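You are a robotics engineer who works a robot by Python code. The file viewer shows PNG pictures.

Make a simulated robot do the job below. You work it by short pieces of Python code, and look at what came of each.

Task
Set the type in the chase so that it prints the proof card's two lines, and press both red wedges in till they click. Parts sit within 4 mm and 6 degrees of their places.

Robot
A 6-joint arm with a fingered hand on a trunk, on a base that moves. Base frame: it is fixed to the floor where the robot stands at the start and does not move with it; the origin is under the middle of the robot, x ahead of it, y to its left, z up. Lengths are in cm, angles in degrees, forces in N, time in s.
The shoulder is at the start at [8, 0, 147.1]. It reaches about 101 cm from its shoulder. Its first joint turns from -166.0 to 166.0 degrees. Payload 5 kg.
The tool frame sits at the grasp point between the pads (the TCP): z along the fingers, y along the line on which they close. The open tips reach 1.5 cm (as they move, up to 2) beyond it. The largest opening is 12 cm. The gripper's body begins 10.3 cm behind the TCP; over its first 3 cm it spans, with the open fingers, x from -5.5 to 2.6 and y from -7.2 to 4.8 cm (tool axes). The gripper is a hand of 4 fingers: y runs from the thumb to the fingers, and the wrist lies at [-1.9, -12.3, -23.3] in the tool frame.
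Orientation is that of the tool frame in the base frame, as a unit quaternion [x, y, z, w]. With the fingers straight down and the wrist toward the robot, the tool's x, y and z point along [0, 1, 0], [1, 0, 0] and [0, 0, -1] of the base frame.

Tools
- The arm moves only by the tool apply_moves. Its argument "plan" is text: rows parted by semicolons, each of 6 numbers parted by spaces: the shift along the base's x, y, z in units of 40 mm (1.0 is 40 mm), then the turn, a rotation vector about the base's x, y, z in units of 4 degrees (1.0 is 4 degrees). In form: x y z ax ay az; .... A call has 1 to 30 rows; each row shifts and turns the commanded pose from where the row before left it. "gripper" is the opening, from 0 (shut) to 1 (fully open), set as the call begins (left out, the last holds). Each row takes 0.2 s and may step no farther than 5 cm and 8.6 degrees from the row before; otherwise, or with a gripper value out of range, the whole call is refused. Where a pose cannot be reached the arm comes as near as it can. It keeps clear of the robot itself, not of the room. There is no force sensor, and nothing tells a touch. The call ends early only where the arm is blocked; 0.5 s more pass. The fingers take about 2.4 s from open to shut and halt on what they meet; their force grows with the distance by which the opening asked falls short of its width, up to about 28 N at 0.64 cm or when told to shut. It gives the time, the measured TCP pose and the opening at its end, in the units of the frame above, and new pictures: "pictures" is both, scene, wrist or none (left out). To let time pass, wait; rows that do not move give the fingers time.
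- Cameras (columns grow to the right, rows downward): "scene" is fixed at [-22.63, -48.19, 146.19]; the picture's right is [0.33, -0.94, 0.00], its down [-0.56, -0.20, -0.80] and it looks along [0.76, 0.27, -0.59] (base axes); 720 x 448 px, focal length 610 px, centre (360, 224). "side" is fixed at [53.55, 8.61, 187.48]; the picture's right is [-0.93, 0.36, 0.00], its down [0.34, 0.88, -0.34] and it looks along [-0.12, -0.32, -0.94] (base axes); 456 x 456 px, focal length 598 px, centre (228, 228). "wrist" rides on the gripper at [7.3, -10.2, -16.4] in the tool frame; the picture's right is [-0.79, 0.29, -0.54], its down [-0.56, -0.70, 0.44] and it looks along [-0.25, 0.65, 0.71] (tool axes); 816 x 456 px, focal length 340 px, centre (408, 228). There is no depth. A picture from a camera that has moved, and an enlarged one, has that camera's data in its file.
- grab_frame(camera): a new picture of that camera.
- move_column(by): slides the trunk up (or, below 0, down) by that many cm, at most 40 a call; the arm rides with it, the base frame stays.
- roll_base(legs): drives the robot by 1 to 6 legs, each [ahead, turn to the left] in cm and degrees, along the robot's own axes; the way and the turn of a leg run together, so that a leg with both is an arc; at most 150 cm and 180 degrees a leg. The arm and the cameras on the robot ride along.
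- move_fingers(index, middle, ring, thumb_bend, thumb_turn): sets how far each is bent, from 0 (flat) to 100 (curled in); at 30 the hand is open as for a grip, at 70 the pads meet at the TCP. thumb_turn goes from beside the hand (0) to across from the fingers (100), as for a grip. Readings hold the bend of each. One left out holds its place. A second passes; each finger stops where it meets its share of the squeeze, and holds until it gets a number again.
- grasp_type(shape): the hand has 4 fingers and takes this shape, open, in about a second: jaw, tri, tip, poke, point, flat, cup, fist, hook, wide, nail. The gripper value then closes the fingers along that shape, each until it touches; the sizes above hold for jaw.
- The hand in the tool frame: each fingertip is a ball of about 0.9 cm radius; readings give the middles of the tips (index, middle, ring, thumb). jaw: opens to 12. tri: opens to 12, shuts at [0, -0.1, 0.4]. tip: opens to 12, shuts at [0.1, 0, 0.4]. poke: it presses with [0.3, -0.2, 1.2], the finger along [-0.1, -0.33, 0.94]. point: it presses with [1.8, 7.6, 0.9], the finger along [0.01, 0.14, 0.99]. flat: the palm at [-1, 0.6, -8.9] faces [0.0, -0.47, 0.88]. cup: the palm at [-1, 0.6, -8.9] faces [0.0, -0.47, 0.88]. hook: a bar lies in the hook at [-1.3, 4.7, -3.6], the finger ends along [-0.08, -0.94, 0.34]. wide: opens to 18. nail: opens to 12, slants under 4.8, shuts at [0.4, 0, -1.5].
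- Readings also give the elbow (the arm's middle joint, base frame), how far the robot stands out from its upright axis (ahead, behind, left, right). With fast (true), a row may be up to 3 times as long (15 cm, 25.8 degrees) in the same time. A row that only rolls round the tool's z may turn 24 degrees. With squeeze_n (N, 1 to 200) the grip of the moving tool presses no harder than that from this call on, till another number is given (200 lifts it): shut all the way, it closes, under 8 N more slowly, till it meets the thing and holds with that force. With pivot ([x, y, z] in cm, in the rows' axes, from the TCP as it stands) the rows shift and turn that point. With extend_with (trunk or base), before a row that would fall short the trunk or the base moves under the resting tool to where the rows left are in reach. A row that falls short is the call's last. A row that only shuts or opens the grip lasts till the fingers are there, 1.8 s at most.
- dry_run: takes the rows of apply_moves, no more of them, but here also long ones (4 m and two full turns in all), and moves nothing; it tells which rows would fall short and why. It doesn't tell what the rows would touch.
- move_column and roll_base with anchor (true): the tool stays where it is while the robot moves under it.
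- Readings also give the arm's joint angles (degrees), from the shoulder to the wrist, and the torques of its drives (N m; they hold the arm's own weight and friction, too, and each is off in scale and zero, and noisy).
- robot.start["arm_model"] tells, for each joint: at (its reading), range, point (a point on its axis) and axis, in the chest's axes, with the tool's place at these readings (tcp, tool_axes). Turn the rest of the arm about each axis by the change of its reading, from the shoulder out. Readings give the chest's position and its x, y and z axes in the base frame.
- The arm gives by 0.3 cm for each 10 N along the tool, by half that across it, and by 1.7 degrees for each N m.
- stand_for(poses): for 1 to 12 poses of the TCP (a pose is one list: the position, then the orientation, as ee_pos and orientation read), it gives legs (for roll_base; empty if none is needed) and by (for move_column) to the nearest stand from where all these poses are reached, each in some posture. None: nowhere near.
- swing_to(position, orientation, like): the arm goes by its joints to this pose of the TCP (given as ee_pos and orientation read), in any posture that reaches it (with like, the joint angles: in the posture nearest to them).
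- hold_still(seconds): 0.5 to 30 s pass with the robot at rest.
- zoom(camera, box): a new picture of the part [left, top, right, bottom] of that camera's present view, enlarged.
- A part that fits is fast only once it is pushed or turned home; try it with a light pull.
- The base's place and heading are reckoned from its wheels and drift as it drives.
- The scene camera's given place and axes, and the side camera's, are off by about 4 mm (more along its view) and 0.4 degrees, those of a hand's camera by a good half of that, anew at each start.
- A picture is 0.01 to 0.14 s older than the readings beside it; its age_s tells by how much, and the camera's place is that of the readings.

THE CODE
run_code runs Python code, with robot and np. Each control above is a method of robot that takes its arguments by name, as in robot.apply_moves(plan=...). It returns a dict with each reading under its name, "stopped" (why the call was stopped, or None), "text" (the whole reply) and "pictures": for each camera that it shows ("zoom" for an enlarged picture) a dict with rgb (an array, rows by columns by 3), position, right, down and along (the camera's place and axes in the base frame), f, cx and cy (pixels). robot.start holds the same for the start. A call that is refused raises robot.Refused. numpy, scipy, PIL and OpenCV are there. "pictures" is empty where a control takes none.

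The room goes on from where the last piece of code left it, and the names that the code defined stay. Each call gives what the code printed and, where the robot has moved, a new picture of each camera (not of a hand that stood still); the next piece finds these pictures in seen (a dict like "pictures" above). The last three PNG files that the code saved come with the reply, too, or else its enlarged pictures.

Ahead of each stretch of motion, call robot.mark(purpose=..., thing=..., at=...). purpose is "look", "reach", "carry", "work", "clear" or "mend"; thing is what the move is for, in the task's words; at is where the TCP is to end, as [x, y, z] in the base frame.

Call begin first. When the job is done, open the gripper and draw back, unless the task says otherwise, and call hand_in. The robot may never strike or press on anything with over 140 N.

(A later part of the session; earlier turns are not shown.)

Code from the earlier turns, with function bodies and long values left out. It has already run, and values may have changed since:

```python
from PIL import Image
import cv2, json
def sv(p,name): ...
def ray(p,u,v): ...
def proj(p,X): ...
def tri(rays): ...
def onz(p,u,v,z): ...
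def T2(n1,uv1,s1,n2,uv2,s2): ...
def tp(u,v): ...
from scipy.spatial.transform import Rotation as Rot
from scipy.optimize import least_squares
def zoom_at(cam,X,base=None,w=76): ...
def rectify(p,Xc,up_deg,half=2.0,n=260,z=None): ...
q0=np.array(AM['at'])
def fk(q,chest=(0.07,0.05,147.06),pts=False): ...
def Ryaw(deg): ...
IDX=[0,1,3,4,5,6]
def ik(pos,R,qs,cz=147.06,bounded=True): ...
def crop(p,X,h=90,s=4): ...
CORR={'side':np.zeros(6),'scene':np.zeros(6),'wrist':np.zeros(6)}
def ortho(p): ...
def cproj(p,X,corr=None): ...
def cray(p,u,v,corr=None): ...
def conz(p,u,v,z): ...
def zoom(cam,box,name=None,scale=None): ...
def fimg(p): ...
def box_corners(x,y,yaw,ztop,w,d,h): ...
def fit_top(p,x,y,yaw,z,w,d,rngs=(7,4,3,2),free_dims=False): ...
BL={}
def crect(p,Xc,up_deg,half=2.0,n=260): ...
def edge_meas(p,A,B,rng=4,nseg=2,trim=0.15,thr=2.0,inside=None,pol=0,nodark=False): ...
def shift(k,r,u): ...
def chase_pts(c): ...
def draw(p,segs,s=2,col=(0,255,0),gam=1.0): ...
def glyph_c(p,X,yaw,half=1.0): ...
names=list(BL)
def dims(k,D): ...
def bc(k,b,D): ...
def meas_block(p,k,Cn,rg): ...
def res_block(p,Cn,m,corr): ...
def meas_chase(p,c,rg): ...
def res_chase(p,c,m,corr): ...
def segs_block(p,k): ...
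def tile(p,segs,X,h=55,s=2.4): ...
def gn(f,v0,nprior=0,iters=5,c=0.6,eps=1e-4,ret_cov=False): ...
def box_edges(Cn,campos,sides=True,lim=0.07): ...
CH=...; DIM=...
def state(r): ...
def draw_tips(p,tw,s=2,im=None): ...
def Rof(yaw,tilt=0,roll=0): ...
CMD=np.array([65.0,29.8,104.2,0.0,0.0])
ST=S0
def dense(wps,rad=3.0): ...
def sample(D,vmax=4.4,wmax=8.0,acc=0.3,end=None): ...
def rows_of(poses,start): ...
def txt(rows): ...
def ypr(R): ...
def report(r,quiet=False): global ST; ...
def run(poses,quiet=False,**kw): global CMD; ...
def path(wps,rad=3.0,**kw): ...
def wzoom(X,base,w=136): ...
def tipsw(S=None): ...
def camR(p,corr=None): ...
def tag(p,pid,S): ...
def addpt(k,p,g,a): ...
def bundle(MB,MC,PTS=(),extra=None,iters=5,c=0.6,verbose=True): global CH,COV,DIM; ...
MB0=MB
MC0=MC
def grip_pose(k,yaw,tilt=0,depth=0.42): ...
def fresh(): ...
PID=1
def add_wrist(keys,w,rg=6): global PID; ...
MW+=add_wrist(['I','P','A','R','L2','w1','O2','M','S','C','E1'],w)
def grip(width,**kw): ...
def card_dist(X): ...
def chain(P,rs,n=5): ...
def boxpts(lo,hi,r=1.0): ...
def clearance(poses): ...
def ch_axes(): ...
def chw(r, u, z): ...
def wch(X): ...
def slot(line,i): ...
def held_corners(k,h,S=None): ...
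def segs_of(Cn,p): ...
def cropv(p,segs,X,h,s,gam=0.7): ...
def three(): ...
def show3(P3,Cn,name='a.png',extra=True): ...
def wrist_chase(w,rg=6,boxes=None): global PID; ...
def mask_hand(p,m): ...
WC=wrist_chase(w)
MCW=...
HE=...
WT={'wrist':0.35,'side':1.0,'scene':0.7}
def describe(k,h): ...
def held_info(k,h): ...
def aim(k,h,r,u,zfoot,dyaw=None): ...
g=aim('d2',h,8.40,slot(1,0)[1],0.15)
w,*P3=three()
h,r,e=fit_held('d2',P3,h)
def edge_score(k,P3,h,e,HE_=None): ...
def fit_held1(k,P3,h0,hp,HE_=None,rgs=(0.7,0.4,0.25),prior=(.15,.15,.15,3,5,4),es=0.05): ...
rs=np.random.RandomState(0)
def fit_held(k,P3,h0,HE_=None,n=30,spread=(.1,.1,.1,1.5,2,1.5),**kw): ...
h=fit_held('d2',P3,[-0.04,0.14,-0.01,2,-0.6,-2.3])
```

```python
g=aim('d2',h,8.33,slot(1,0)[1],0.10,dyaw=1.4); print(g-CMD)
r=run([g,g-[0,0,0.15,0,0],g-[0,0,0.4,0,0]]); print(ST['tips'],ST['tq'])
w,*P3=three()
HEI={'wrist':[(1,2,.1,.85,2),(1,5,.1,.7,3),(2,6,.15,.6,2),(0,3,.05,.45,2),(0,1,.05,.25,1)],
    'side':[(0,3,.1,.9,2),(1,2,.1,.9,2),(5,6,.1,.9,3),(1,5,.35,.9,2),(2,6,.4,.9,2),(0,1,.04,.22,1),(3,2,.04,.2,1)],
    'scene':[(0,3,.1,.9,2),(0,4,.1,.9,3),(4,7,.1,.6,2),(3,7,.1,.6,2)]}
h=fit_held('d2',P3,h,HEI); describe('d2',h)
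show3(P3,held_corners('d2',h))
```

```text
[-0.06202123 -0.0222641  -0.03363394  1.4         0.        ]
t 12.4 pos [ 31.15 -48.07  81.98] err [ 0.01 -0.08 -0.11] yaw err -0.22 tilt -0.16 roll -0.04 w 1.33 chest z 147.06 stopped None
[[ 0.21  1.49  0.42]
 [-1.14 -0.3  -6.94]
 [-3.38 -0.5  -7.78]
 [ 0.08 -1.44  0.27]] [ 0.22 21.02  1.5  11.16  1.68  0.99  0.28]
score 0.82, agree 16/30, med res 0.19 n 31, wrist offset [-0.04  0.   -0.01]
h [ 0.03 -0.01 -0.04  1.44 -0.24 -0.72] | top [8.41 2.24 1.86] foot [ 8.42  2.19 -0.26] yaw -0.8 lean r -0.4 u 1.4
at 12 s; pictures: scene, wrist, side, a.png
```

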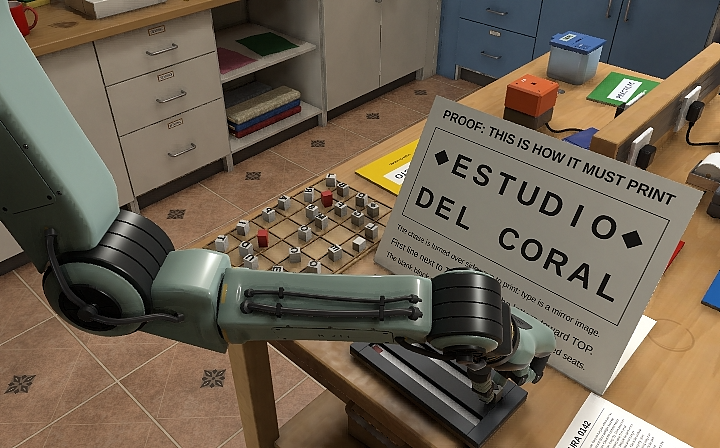

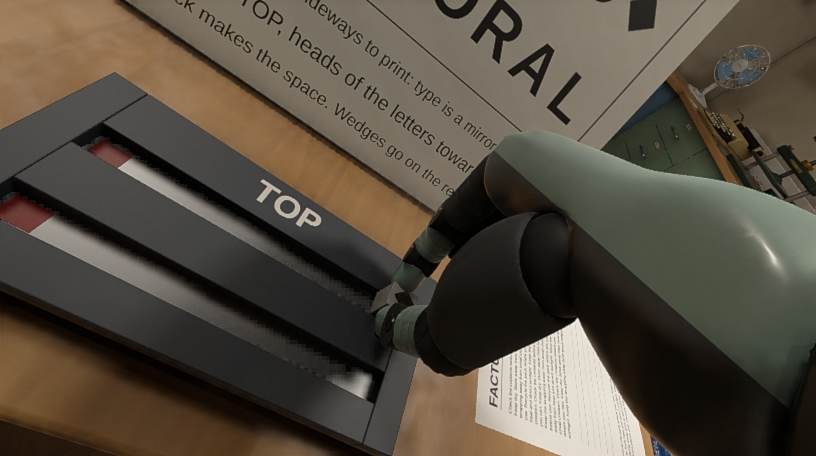

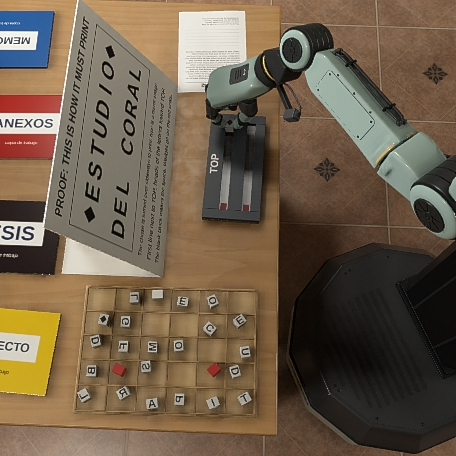

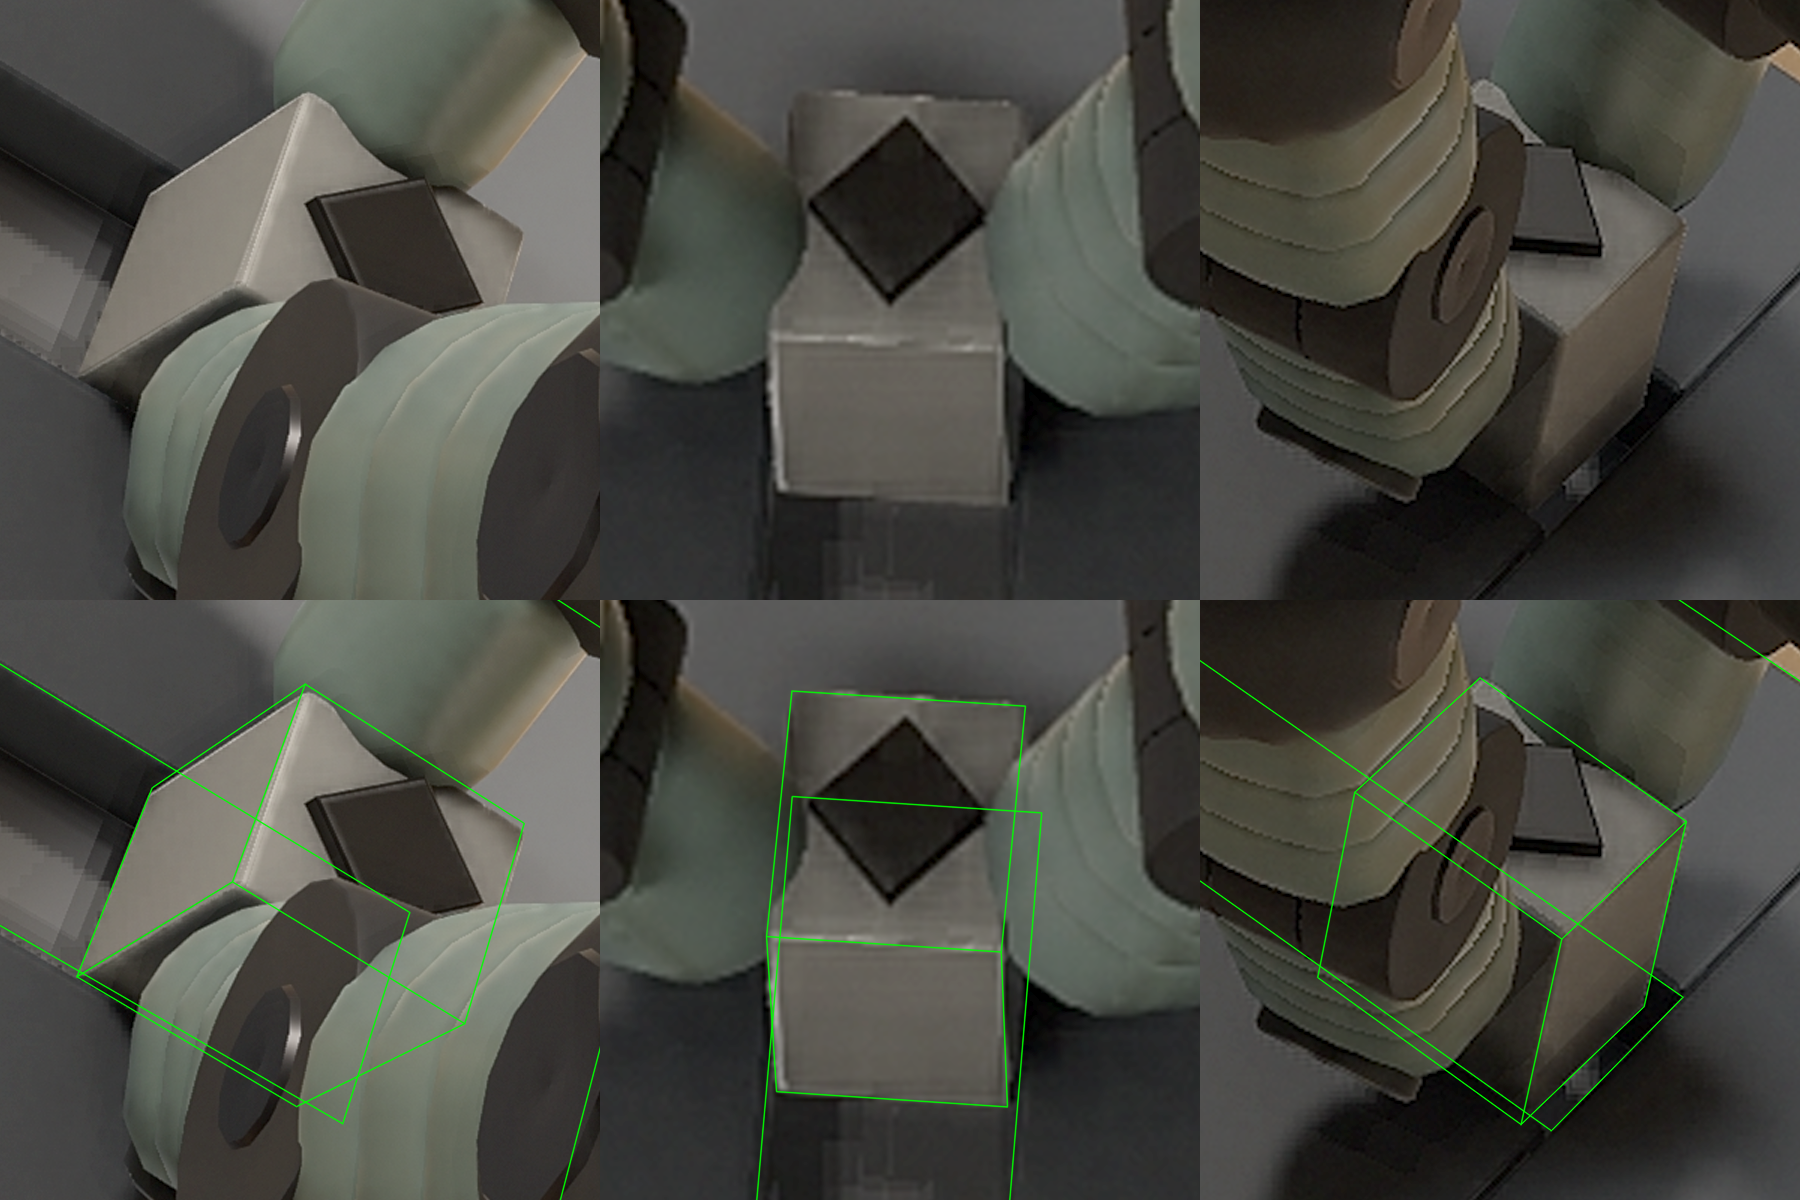

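```python
g=aim('d2',h,8.64,slot(1,0)[1],-0.63,dyaw=0); print(g-CMD)
r=run([CMD+(g-CMD)*0.6,g])
robot.mark(purpose='clear',thing='type: first diamond',at=list(CMD[:3]+[0,0,4]))
r=grip(2.2); print(ST['tips'])
w,*P3=three()
def static_corners(k,r,u,yaw=0,dz=0):
    w_,d_,h_=dims(k,DIM); X=chw(r,u,-0.93+h_+dz); return box_corners(X[0],X[1],CH[2]+yaw,X[2],w_,d_,h_)
Cn=static_corners('d2',8.64,slot(1,0)[1])
im1=draw_tips(P3[1],tipsw()[[0,3]],3,draw(P3[1],segs_of(Cn,P3[1]),3,gam=.7)); Image.fromarray(im1).save('a.png')
im1=draw_tips(P3[2],tipsw()[[0,3]],2,draw(P3[2],segs_of(Cn,P3[2]),2,gam=.7)); Image.fromarray(im1).save('b.png')
```

```text
[-0.10013462 -0.19662174 -0.3746156   0.          0.        ]
t 13.3 pos [ 31.06 -48.21  81.63] err [ 0.02 -0.02 -0.09] yaw err -0.22 tilt -0.16 roll -0.04 w 1.36 chest z 147.06 stopped None
t 14.8 pos [ 31.06 -48.22  81.64] err [ 0.02 -0.03 -0.08] yaw err -0.22 tilt -0.16 roll -0.04 w 2.29 chest z 147.06 stopped None
[[ 0.22  1.96  0.52]
 [-1.12 -0.53 -5.91]
 [-3.26 -0.74 -6.75]
 [ 0.   -2.12  0.31]]
at 15 s; pictures: scene, wrist, side, a.png, b.png
```

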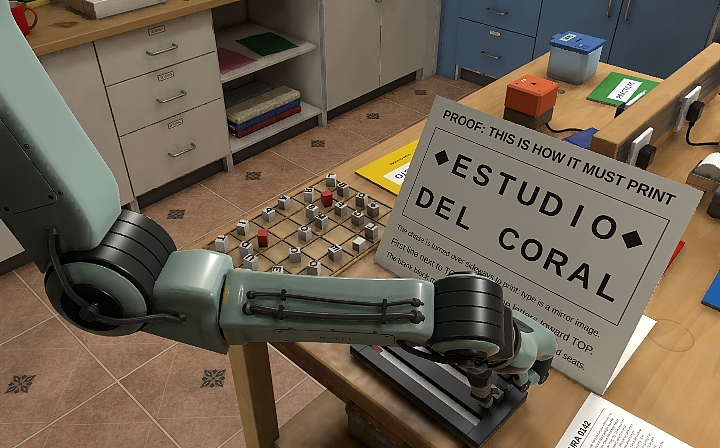

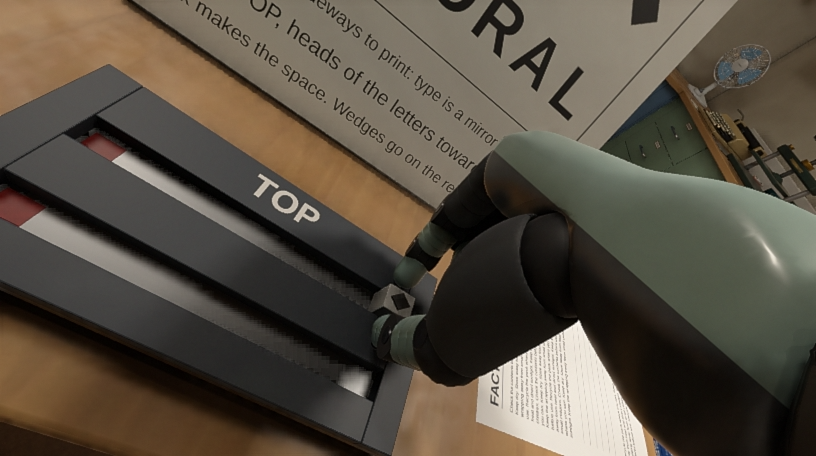

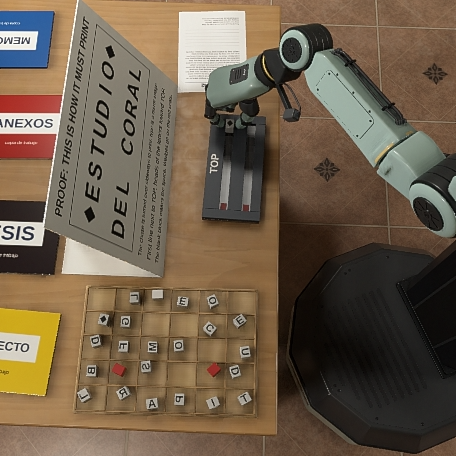

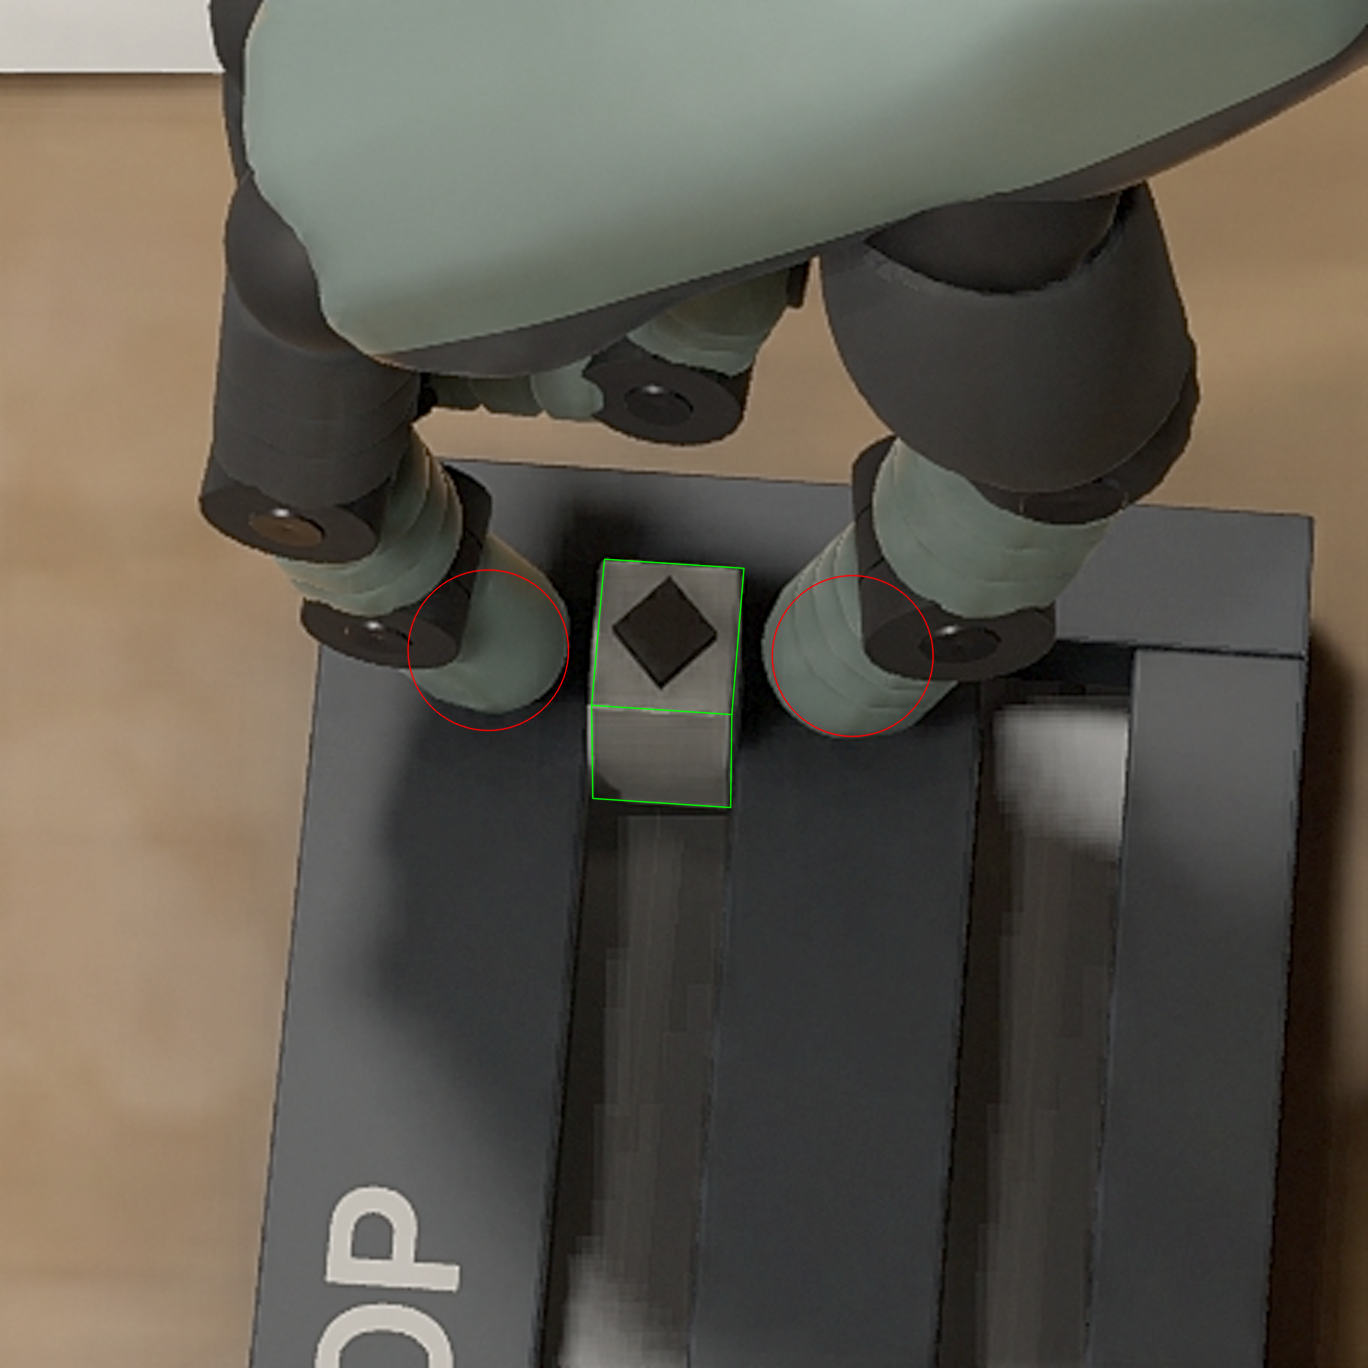

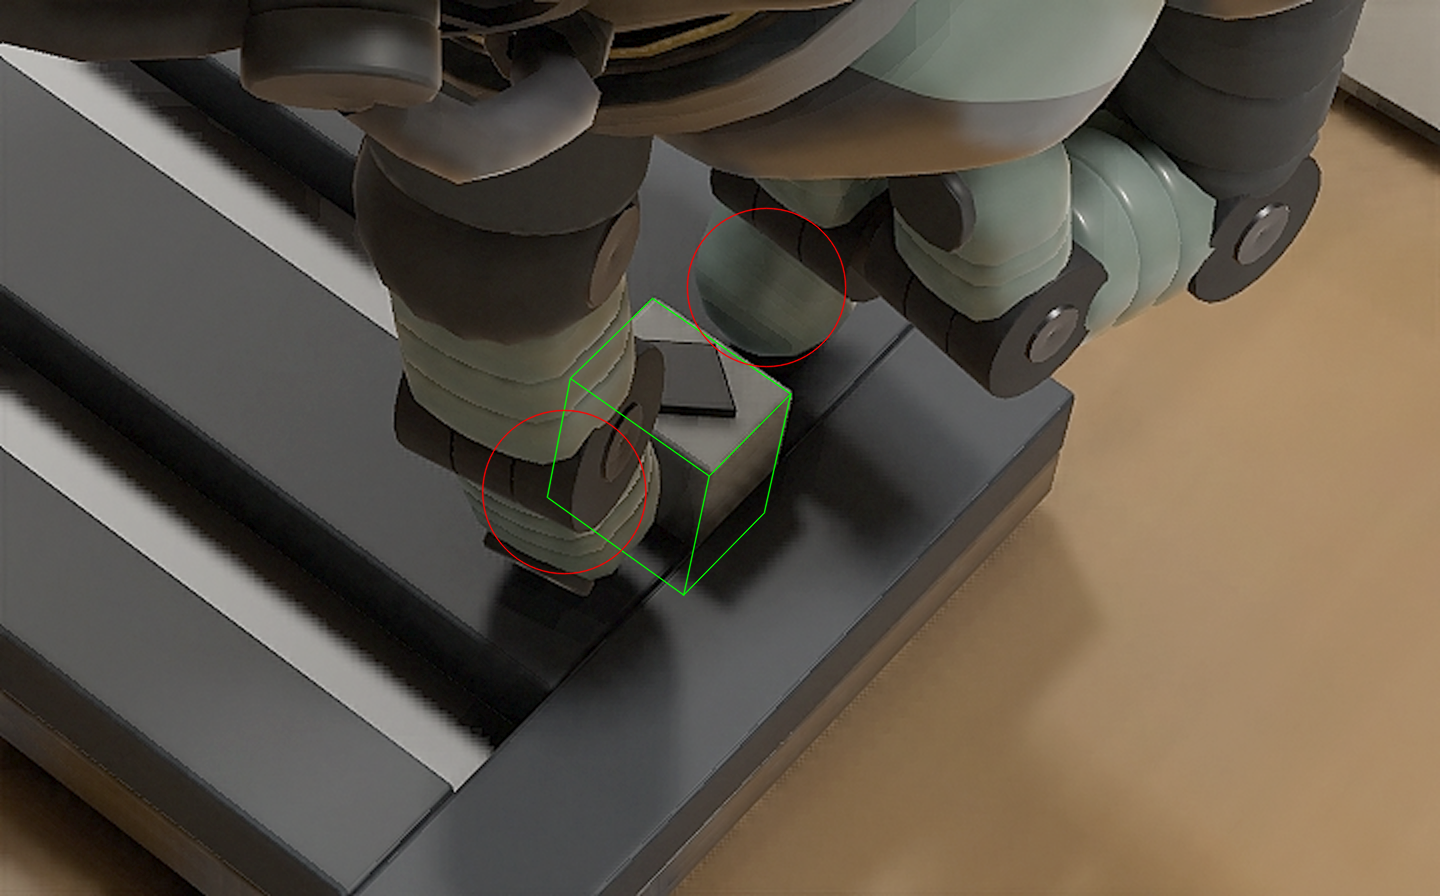

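```python
PINCH=np.array([0.08,0.0,0.42])
def fingers(op):
    a=op/2
    return np.array(chain([(0.15,a+0.88,0.45),(0.25,a+2.1,-1.4),(0.5,a+3.2,-3.8)],[0.9,0.95,1.05],8)+chain([(0,-a-1.03,0.35),(0,-a-2.2,-1.5),(0,-a-3.2,-4.5)],[1.05,1.1,1.3],8)+boxpts((-4.8,-1.8,-9),(0,5.5,-3.3)))
def box_dist(X,k,b):
    w_,d_,h_=dims(k,DIM); a=np.radians(b[2]); d=X-np.array([b[0],b[1],b[3]+0.05-h_/2])
    L=np.stack([d[:,0]*np.sin(a)-d[:,1]*np.cos(a),d[:,0]*np.cos(a)+d[:,1]*np.sin(a),d[:,2]],1)
    return np.linalg.norm(np.maximum(np.abs(L)-[w_/2,d_/2,h_/2+0.05],0),axis=1)
def tray_clear(pose,op,others):
    F=fingers(op); X=pose[:3]+F[:,:3]@Rof(pose[3],pose[4]).T
    return sorted([(round(float((box_dist(X,o,BL[o])-F[:,3]).min()),2),o) for o in others])[:2]
def wrap(a): return (a+180)%360-180
SEQ=[('E1',1,1,0),('S',1,2,0),('T',1,3,0),('U',1,4,180),('D2',1,5,0),('I',1,6,0),('O1',1,7,0),('d1',1,8,0),
     ('D1',2,0,0),('E2',2,1,0),('L2',2,2,180),('sp',2,3,0),('C',2,4,0),('O2',2,5,0),('R',2,6,0),('A',2,7,0),('L1',2,8,0),('w1',1,9,0),('w2',2,9,180)]
left=[k for k in names if k!='d2']
for k,l,i,fl in SEQ:
    left.remove(k); yw=wrap(BL[k][2]+fl); tl={'L1':-18,'sp':15}.get(k,0); g=grip_pose(k,yw,tl)
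    q=q0.copy()
    for a in np.linspace(0,yw,5): q,e=ik(g[:3],Rof(a,tl),q,147.06,False)
    print(k,round(yw),tray_clear(g,2.3,left),'card',clearance(g).round(1),q[IDX].round(0),round(e,2))
for l,i in [(1,4),(2,2),(2,8)]:
  for cz in (147.06,150,153,156):
    X=chw(*slot(l,i),1.45); q=q0.copy()
    for a in np.linspace(0,CH[2]-180,10): q,e=ik(X,Rof(a),q,cz,False)
    J=fk(q,(0.07,0.05,cz),True)
    print(l,i,cz,q[IDX].round(0),round(e,2),'card',clearance(np.r_[X,CH[2]-180,0]).round(1),'elbow',J[3].round(0),'wrist',J[5].round(0),card_dist(J[5]).round(1))
for cz in (147.06,150,153,156):
    g=grip_pose('U',BL['U'][2]); q=q0.copy()
    for a in np.linspace(0,g[3],10): q,e=ik(g[:3],Rof(a),q,cz,False)
    print('U direct',cz,q[IDX].round(0),round(e,2))
```

```text
E1 59 [(2.96, 'O2'), (3.01, 'sp')] card [4.4] [ 36.  16.  72.  37. -92. -95.] 0.0
S -13 [(-0.23, 'w2'), (1.05, 'M')] card [11.4] [ 11.   6.  86.  -2. -55.   3.] 0.0
T -82 [(0.41, 'D2'), (2.23, 'w1')] card [21.7] [ -22.    1.   92.  -36. -101.   99.] 0.0
U -13 [(1.09, 'D2'), (1.55, 'w1')] card [15.6] [ 10. -18. 110.  -2. -55.   4.] 0.0
D2 -5 [(-0.14, 'w1'), (2.4, 'I')] card [17.4] [  7. -15. 107.   1. -56.  -2.] 0.0
I -88 [(1.1, 'w1'), (3.03, 'P')] card [19.8] [ -17.   10.   81.  -36. -100.  102.] 0.0
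O1 3 [(2.19, 'C'), (3.47, 'E2')] card [6.5] [ 34.  -8. 101.  24. -64. -42.] 0.0
d1 -34 [(-0.43, 'G'), (2.29, 'F')] card [2.6] [ 17.  17.  72. -13. -53.  21.] 0.0
D1 -5 [(0.78, 'F'), (1.21, 'G')] card [5.] [ 20.  20.  66.  11. -51. -19.] 0.0
E2 105 [(3.08, 'C'), (4.36, 'w1')] card [11.1] [  28.   12.   78.   29. -115. -127.] 0.0
L2 10 [(0.72, 'B'), (1.85, 'w2')] card [10.8] [ 13.  27.  55.  18. -49. -31.] 0.0
sp -108 [(2.53, 'L1'), (4.26, 'G')] card [0.1] [  8.  10.  78. -39. -83. 109.] 0.0
C 29 [(2.12, 'O2'), (3.59, 'w1')] card [10.5] [ 31.  -2.  95.  33. -75. -63.] 0.0
O2 -14 [(0.27, 'M'), (3.59, 'w1')] card [9.1] [ 15.  -2.  96.   0. -56.  -0.] 0.0
R -80 [(-0.03, 'w2'), (1.65, 'A')] card [14.6] [ -6.  27.  55. -37. -82.  91.] 0.0
A -102 [(2.89, 'P'), (3.9, 'w2')] card [17.4] [-10.  30.  51. -34. -95. 113.] 0.0
L1 -18 [(2.02, 'G'), (5.99, 'F')] card [1.4] [ 16.   9.  82. -19. -54.   2.] 0.0
w1 -69 [(5.67, 'P'), (6.92, 'M')] card [15.6] [-10.  -1.  95. -36. -87.  79.] 0.0
w2 43 [(0.0, 'F'), (2.38, 'B')] card [5.4] [ 21.  26.  58.  35. -71. -73.] 0.0
1 4 147.06 [  50.   35.   42.  -15. -111.  155.] 0.0 card [5.6] elbow [ 25. -20. 116.] wrist [ 46. -45. 105.] 12.1
1 4 150 [  50.   39.   29.  -15. -103.  157.] 0.0 card [5.6] elbow [ 27. -22. 121.] wrist [ 46. -45. 105.] 12.1
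1 4 153 [ 50.  45.  12. -14. -91. 160.] 0.75 card [5.6] elbow [ 29. -24. 127.] wrist [ 46. -44. 105.] 13.0
1 4 156 [ 50.  43.  12. -14. -87. 160.] 2.24 card [5.6] elbow [ 28. -23. 129.] wrist [ 45. -43. 107.] 14.8
2 2 147.06 [  55.   30.   52.  -19. -114.  148.] 0.0 card [9.5] elbow [ 22. -19. 114.] wrist [ 41. -46. 105.] 16.0
2 2 150 [  55.   32.   42.  -18. -107.  150.] 0.0 card [9.5] elbow [ 22. -20. 118.] wrist [ 41. -46. 105.] 16.0
2 2 153 [ 55.  37.  28. -17. -98. 153.] 0.0 card [9.5] elbow [ 24. -23. 123.] wrist [ 41. -46. 105.] 16.0
2 2 156 [ 55.  42.  12. -17. -87. 156.] 0.97 card [9.5] elbow [ 25. -25. 129.] wrist [ 40. -46. 106.] 17.1
2 8 147.06 [  44.   21.   66.  -13. -122.  158.] 0.0 card [9.1] elbow [ 21. -13. 111.] wrist [ 46. -36. 105.] 15.6
2 8 150 [  44.   22.   59.  -12. -116.  160.] 0.0 card [9.1] elbow [ 22. -13. 114.] wrist [ 46. -36. 105.] 15.6
2 8 153 [  44.   24.   51.  -12. -110.  161.] 0.0 card [9.1] elbow [ 23. -14. 118.] wrist [ 46. -36. 105.] 15.6
2 8 156 [  44.   28.   39.  -11. -102.  163.] 0.0 card [9.1] elbow [ 24. -15. 122.] wrist [ 46. -36. 105.] 15.6
U direct 147.06 [   6.   17.   71.    5. -125. -172.] 0.0
U direct 150 [   6.   18.   64.    4. -119. -173.] 0.0
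U direct 153 [   6.   20.   57.    4. -113. -173.] 0.0
U direct 156 [   6.   23.   47.    4. -106. -174.] 0.0
at 15 s; pictures: none, as the robot has not moved
```

```python
def tool2w(x,S=None): S=S or ST; return S['pos']+np.asarray(x,float)@S['R'].T
def f(v): return np.r_[cproj(P3[1],tool2w([v[0],v[1],v[2]]))-np.array([958,645])/3, cproj(P3[2],tool2w([-v[0],v[1],v[2]]))-np.array([622,440])/2]
r=least_squares(f,[1.1,-3.2,-1.5]); print('thumb IP',r.x.round(2),r.fun.round(1))
pw=wzoom(ST['pos'],w,240); Image.fromarray(draw(pw,[],2,gam=.6)).save('a.png')
ps=zoom_at('scene',ST['pos']+[0,0,2]); 
```

```text
thumb IP [ 1.25 -3.31 -2.72] [-0.9 -6.   1.6  3.4]
at 15 s; pictures: a.png
```

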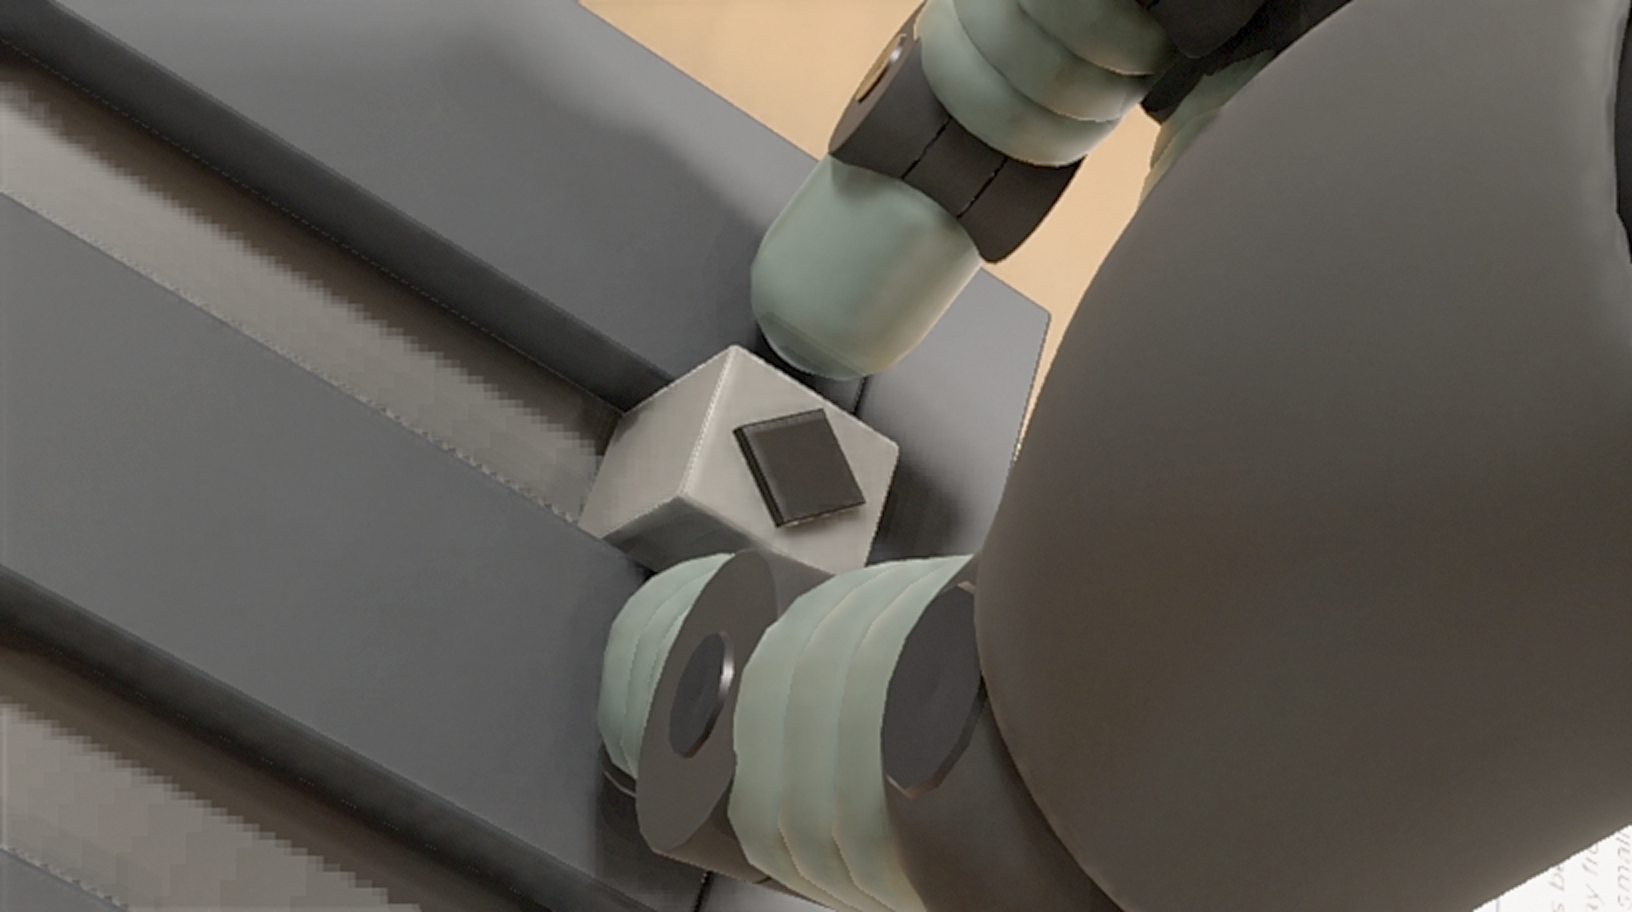

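```python
for nm,a,b in [('thumb IP',(958,645),(700,692)),('index DIP',(378,636),(881,66)),('thumb MCP',(1075,502),(935,690))]:
    X,e=tri([cray(P3[1],a[0]/3,a[1]/3),cray(pw,b[0]/2,b[1]/2)]); print(nm,((X-ST['pos'])@ST['R']).round(2),np.round(e,2))
```

```text
thumb IP [ 1.11 -3.35 -2.05] [0.03 0.03]
index DIP [ 1.22  3.05 -1.28] [0.03 0.03]
thumb MCP [ 1.54 -4.52 -6.04] [0.01 0.01]
at 15 s; pictures: none, as the robot has not moved
```

```python
def fingers(op):
    a=op/2
    return np.array(chain([(0.2,a+0.86,0.48),(0.25,a+1.95,-1.3),(0.5,a+3.0,-3.8)],[0.88,0.95,1.05],8)+chain([(0,-a-1.0,0.33),(0,-a-2.23,-2.05),(0,-a-3.4,-6)],[1.0,1.1,1.4],10)+boxpts((-4.8,-1.8,-9),(0,5.5,-3.3)))
LEFT=[k for k in names if k!='d2']; SET={(1,0):'d2'}; RPOS={(1,0):8.64}
BIAS=np.array([-0.04,-0.04,-0.08,0,0])    # arm ends this far from the command
def plan_pick(k,flip=0,tilt=0,depth=0.42,dx=0.0):
    yw=wrap(BL[k][2]+flip); others=[o for o in LEFT if o!=k]; d_=dims(k,DIM)[1]; R=Rof(yw,tilt); best=None
    for op in (2.3,2.1,1.95):
        for dy in np.arange(-0.2,0.21,0.04):
            g=grip_pose(k,yw,tilt,depth); g[:3]+=R@[dx,dy,0]
            c=min(tray_clear(g,op,others)[0][0],op/2-abs(dy)-d_/2)
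            sc=min(c,0.3)-0.1*abs(dy)-0.001*(2.3-op)
            if best is None or sc>best[0]: best=(sc,g,op,dy,c)
    print(k,'open',best[2],'dy %.2f'%best[3],'clear %.2f'%best[4],tray_clear(best[1],best[2],others))
    return best[1],best[2]
def mid_way(a,b,z=86.0,f=0.5):
    """a point on the way that keeps the hand off the card's near corner"""
    return np.r_[45.5,-20.5,z,a[3]+(b[3]-a[3])*f,a[4]+(b[4]-a[4])*f]
def need_mid(a,b):
    t=np.linspace(0,1,30)[:,None]; return clearance(a+(b-a)*t).min()<min(4.0,clearance(a)[0]-0.3,clearance(b)[0]-0.3)
def frac(a,b):
    m=np.array([45.5,-20.5]); da=np.linalg.norm(a[:2]-m); db=np.linalg.norm(b[:2]-m); return da/(da+db)
def check(pp,go=True):
    d=robot.dry_run(plan=txt(rows_of(pp[:30],CMD)))['text'].split('\n')[0]
    c=clearance(pp); print(len(pp),'rows; card clearance %.1f;'%c.min(),d)
    assert 'every row is in reach' in d and c.min()>0.5
def reach(k,what,flip=0,tilt=0,depth=0.42,dx=0.0,via=None):
    global CUR,GOAL
    g,op=plan_pick(k,flip,tilt,depth,dx); CUR=k; GOAL=g.copy(); g=g-BIAS
    a=CMD.copy(); a[2]=85.3; b=g.copy(); b[2]=85.3
    mids=via if via is not None else ([mid_way(a,b,86,frac(a,b))] if need_mid(a,b) else [])
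    pp=path([a]+mids+[b,g],[2.0]+[8]*len(mids)+[2.2])
    # gentle last centimetre
    pp=np.vstack([pp[:-1],pp[-2]+(pp[-1]-pp[-2])*0.75,pp[-1]])
    check(pp)
    robot.mark(purpose='reach',thing=what,at=list(g[:3]))
    kw={} if abs(op-OPEN[0])<0.25 else {'gripper':op/12}
    if kw: OPEN[0]=op
    run(pp,**kw)
OPEN=[2.2]
def look_pick(k,name='a.png'):
    w=fresh(); p=wzoom(BL[k][[0,1,3]]-[0,0,.5],w,136)
    b=BL[k].copy(); Cn=bc(k,b,DIM)
    # shift of the sort against the model, seen from the wrist (plane motion)
    v=np.zeros(3)
    for rg in (12,6,3):
        Cn=bc(k,b[:3]+v,DIM); m=meas_block(p,k,Cn,rg); cc=dict(CORR)
        v,r=gn(lambda v:np.r_[res_block(p,bc(k,b[:3]+v,DIM),m,cc)*0.3,v/[.2,.2,1.]*0.3],v,3,6,c=0.6 if rg<10 else 2)
    X=np.r_[b[:2]+v[:2],b[3]]; t=(X-ST['pos'])@ST['R']; X0=(b[[0,1,3]]-GOAL[:3])@Rof(*GOAL[3:])
    print('sort top in tool',t.round(2),'wanted',X0.round(2),'model shift',v.round(2),'tips',ST['tips'][[0,3]].tolist())
    Image.fromarray(draw(p,segs_of(bc(k,b[:3]+v,DIM),p),1,gam=.8)).save(name)
    return w
reach('E1','type: E of line one')
w=look_pick('E1')
```

```text
E1 open 2.3 dy 0.00 clear 0.37 [(3.05, 'sp'), (3.07, 'O2')]
17 rows; card clearance 4.5; every row is in reach
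t 18.5 pos [ 52.27 -17.47  81.17] err [-0.05 -0.12 -0.04] yaw err 0.16 tilt -0.14 roll 0.08 w 2.26 chest z 147.06 stopped None
sort top in tool [ 0.16 -0.02  0.04] wanted [0.08 0.   0.  ] model shift [-0.09 -0.06  0.44] tips [[0.15, 2.07, 0.54], [0.0, -2.12, 0.31]]
at 19 s; pictures: scene, wrist, side, a.png
```

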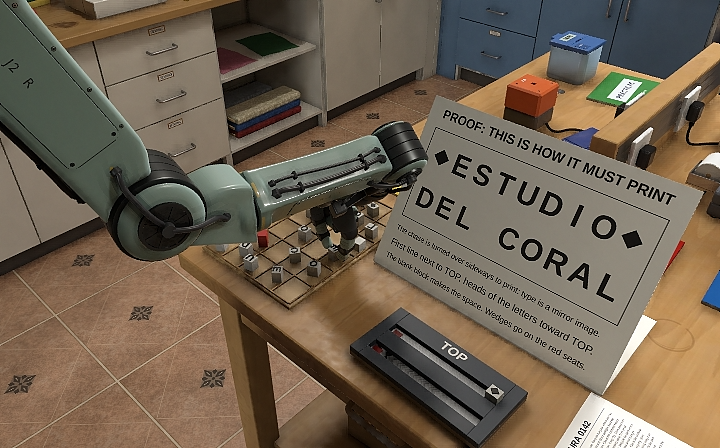

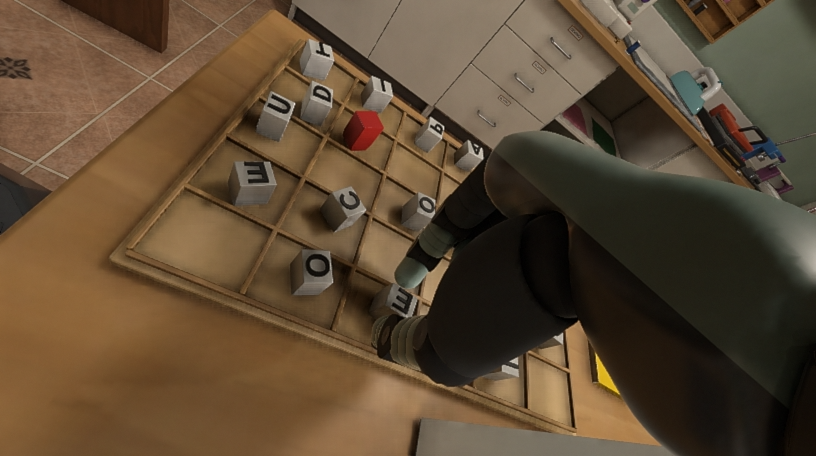

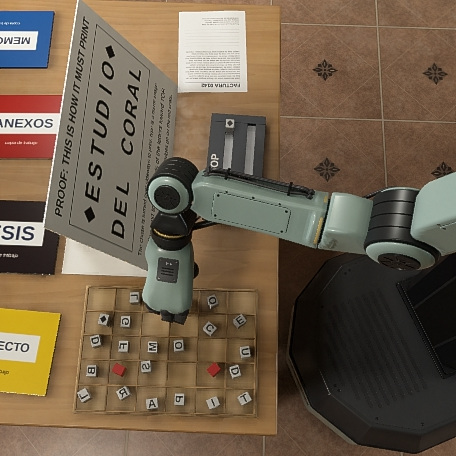

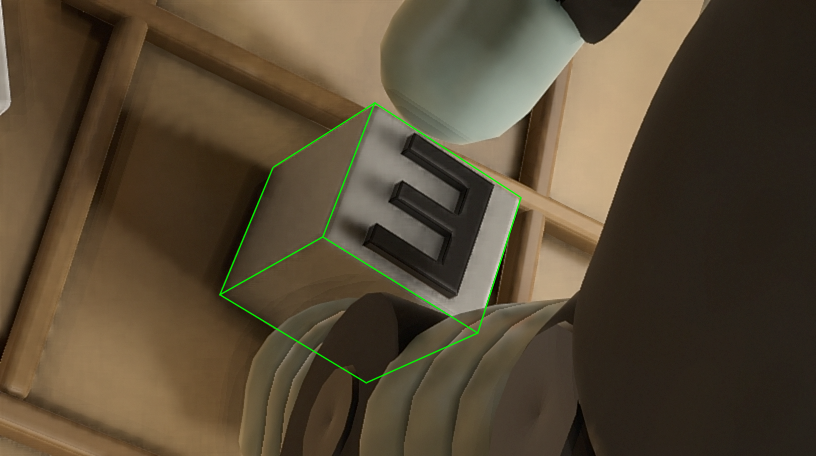

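```python
MW+=add_wrist(['T','U','D2','I','E2','C','O1','w1','P'],w,8)
old=CH.copy(); r=bundle(MB0+MW,MC0+MCW)
def hold_guess(k,tilt=0,depth=0.42):
    R=Rot.from_euler('y',-tilt,degrees=True)
    return np.r_[PINCH+R.apply([0,0,-depth])+[0,0.04,0],1.2,-tilt,-1.0]
def target_r(line,i):
    return slot(line,i)[0] if i==0 else min(RPOS[(line,i-1)]-1.895,slot(line,i)[0]+0.1)
def carry(k,what,line,i,flip=0,tilt=0,depth=0.42,back=0.45,zf=0.35,via=None,sq=10):
    global H,TGT
    grip(0,squeeze_n=sq); OPEN[0]=0
    assert 1.0<ST['w']<1.7, 'grip width'
    LEFT.remove(k); H=hold_guess(k,tilt,depth); TGT=(k,line,i,flip)
    rr=target_r(line,i); uu=slot(line,i)[1]; yw=CH[2]+flip
    Rt=Rof(yw,tilt); hh=dims(k,DIM)[2]; foot=H[:3]+Rot.from_rotvec(H[3:],degrees=True).apply([0,0,hh])
    g=np.r_[chw(rr-back,uu,zf)-Rt@foot,yw+(H[5]),tilt]-BIAS
    a=CMD.copy(); a[2]+=4.5; b=g.copy(); b[:3]+=np.array([0,0,2.6])-0.5*ch_axes()[0]
    mids=via if via is not None else ([mid_way(a,b,86.2,frac(a,b))] if need_mid(a,b) else [])
    pp=path([a]+mids+[b,g],[1.5]+[8]*len(mids)+[2.0]); pp=np.vstack([pp[:-1],pp[-2]+(pp[-1]-pp[-2])*0.75,pp[-1]])
    check(pp)
    robot.mark(purpose='carry',thing=what,at=list(chw(rr,uu,1.45)))
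    run(pp)
def measure(HE_=None,cams=(0,1,2),name='a.png',n=24,**kw):
    global H,P3
    w,*P3=three(); k=TGT[0]
    H=fit_held(k,[P3[c] for c in cams],H,HE_,n=n,**kw); describe(k,H); print('target r %.2f u %.2f'%(target_r(*TGT[1:3]),slot(*TGT[1:3])[1]),'TCP above chase %.2f'%(ST['pos'][2]-CH[3]))
    Cn=held_corners(k,H); X=Cn.mean(0)
    Image.fromarray(np.hstack([cropv(p,segs_of(Cn,p)+chase_pts(CH)[4:],X,hh,s) for p,hh,s in zip(P3,(200,75,100),(1.2,3.2,2.4))])).save(name)
carry('E1','type: E of line one',1,1)
measure()
```

```text
cams [ 0.33 -0.24  0.18 -0.16 -0.09  0.24  0.15 -0.22 -1.12 -0.16  0.09 -0.02
 -0.02 -0.02  0.22  0.03  0.12 -0.17] 
DIM [78.982  1.865  1.571  2.116  1.744  2.751  1.825  1.538] 
CH [ 32.767 -39.523 -25.559  80.131  22.898   6.173   4.976  19.237   1.701
   4.387] 
pose [-0.03 -0.   -0.01  0.02  0.05 -0.07  0.06 -0.02 -0.02 -0.07 -0.06  0.04
 -0.02 -0.02 -0.02  0.01  0.03 -0.01 -0.03  0.03  0.02  0.01 -0.03  0.05
  0.03  0.02  0.03  0.   -0.02 -0.02] med 0.219 sd z,chx,chy,yaw [0.069 0.042 0.044 0.049]
t 19.8 pos [ 52.24 -17.49  81.13] err [-0.08 -0.14 -0.08] yaw err 0.05 tilt 0.00 roll 0.00 w 1.38 chest z 147.06 stopped None
17 rows; card clearance 4.8; every row is in reach
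t 23.5 pos [ 31.97 -46.1   82.57] err [-0.07  0.08 -0.11] yaw err 0.06 tilt 0.12 roll 0.19 w 1.26 chest z 147.06 stopped None
score 0.84, agree 12/24, med res 0.18 n 37, wrist offset [-0.03 -0.02  0.  ]
h [-0.    0.06  0.04 -0.1   0.08 -0.63] | top [6.28 2.18 2.4 ] foot [6.27 2.18 0.28] yaw -0.3 lean r 0.2 u 0.1
target r 6.75 u 2.19 TCP above chase 2.44
at 24 s; pictures: scene, wrist, side, a.png
```

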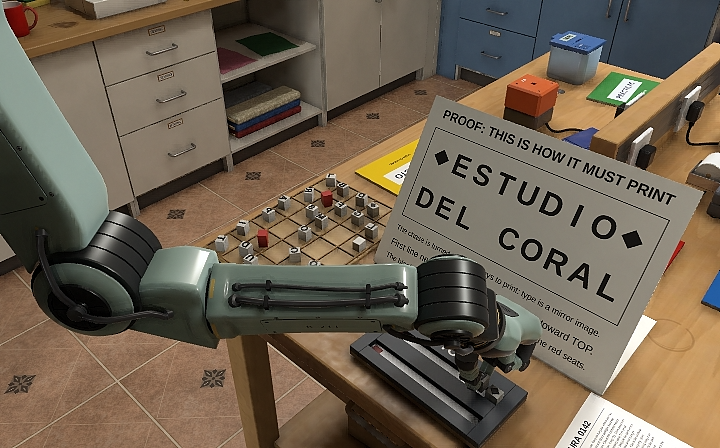

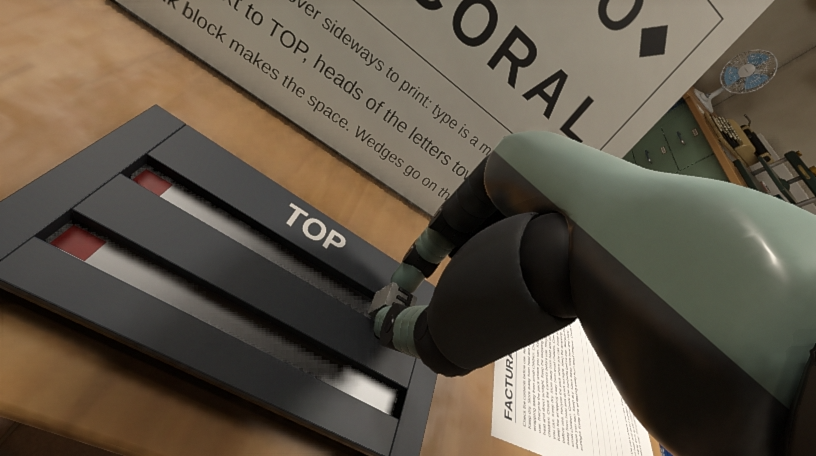

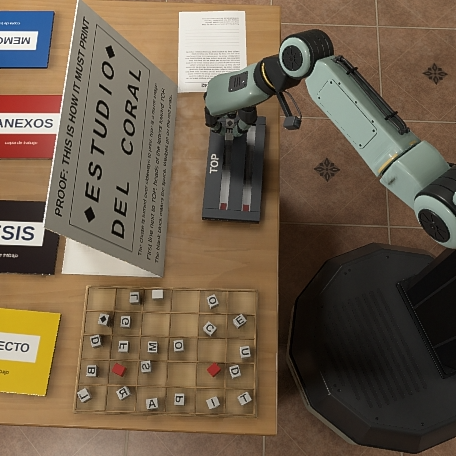

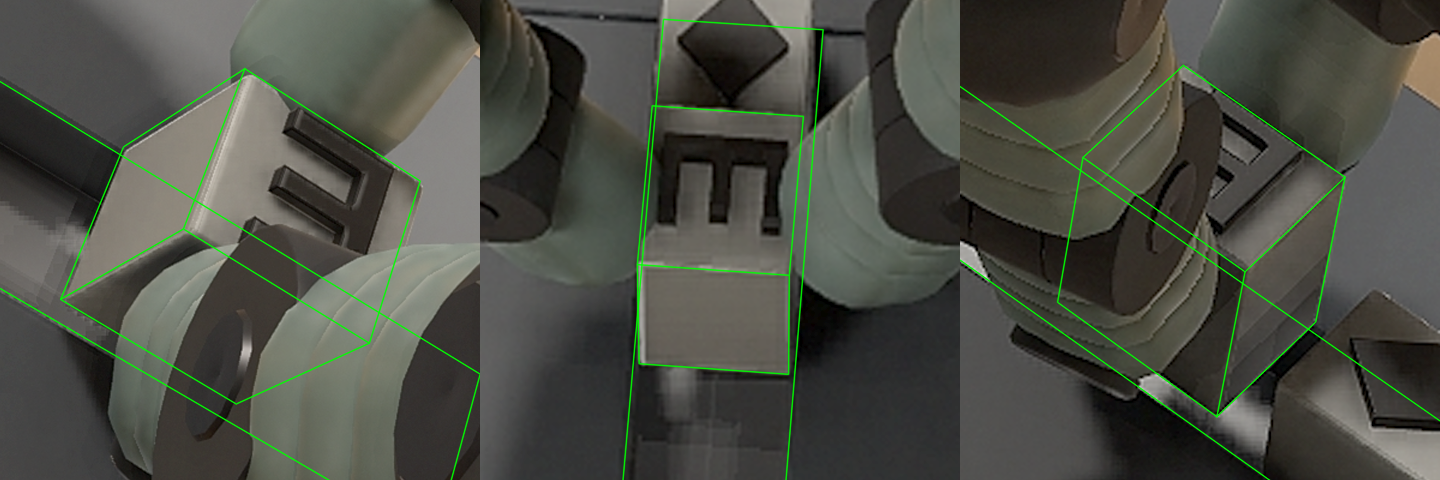

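```python
def insert(tcp_h=1.46,gap=0.2,stop_at=None):
    k,line,i,flip=TGT; t,b,yaw=held_info(k,H); rr=target_r(line,i); uu=slot(line,i)[1]
    dy=0 if abs(yaw)<0.7 else -yaw*0.8
    zend=max(b[2]-(ST['pos'][2]-CH[3]-tcp_h),-0.85)
    r0=min(b[0]+0.15,rr-gap)
    g1=aim(k,H,r0,uu,min(b[2],0.2),dy); g2=aim(k,H,rr-gap,uu,-0.05,dy); g3=aim(k,H,rr-gap,uu,zend*0.6,dy); g4=aim(k,H,rr-0.05,uu,zend*0.95,dy); g5=aim(k,H,rr,uu,zend,dy)
    big=abs(b[1]-uu)>0.05 or abs(yaw)>1.5
    pp=[g1]+([g1*0.7+g2*0.3] if big else [])+[g2,g3,g4,g5]
    if stop_at: pp=pp[:stop_at]
    run(pp)
HEI2={'wrist':[(1,2,.1,.85,2),(1,5,.1,.55,2),(2,6,.15,.5,2),(0,3,.05,.45,2),(0,1,.05,.25,1)],
    'side':[(1,2,.1,.9,2),(5,6,.1,.9,3),(1,5,.35,.9,2),(2,6,.4,.9,2),(0,1,.04,.22,1),(3,2,.04,.2,1)],
    'scene':[(0,3,.1,.9,2),(3,7,.1,.5,2),(0,1,.03,.2,1),(3,2,.03,.2,1)]}
insert(); measure(HEI2,spread=(.06,.06,.06,1,1,1),n=15)
```

```text
t 24.6 pos [ 31.79 -46.58  81.51] err [-0.06  0.03 -0.19] yaw err 0.06 tilt 0.22 roll 0.13 w 1.26 chest z 147.06 stopped None
score 0.81, agree 9/15, med res 0.09 n 24, wrist offset [-0.   -0.05  0.03]
h [ 0.05  0.09  0.01 -0.47 -0.44 -1.97] | top [6.74 2.25 1.37] foot [ 6.75  2.26 -0.75] yaw 1.0 lean r -0.2 u -0.3
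target r 6.75 u 2.19 TCP above chase 1.38
at 25 s; pictures: scene, wrist, side, a.png
```

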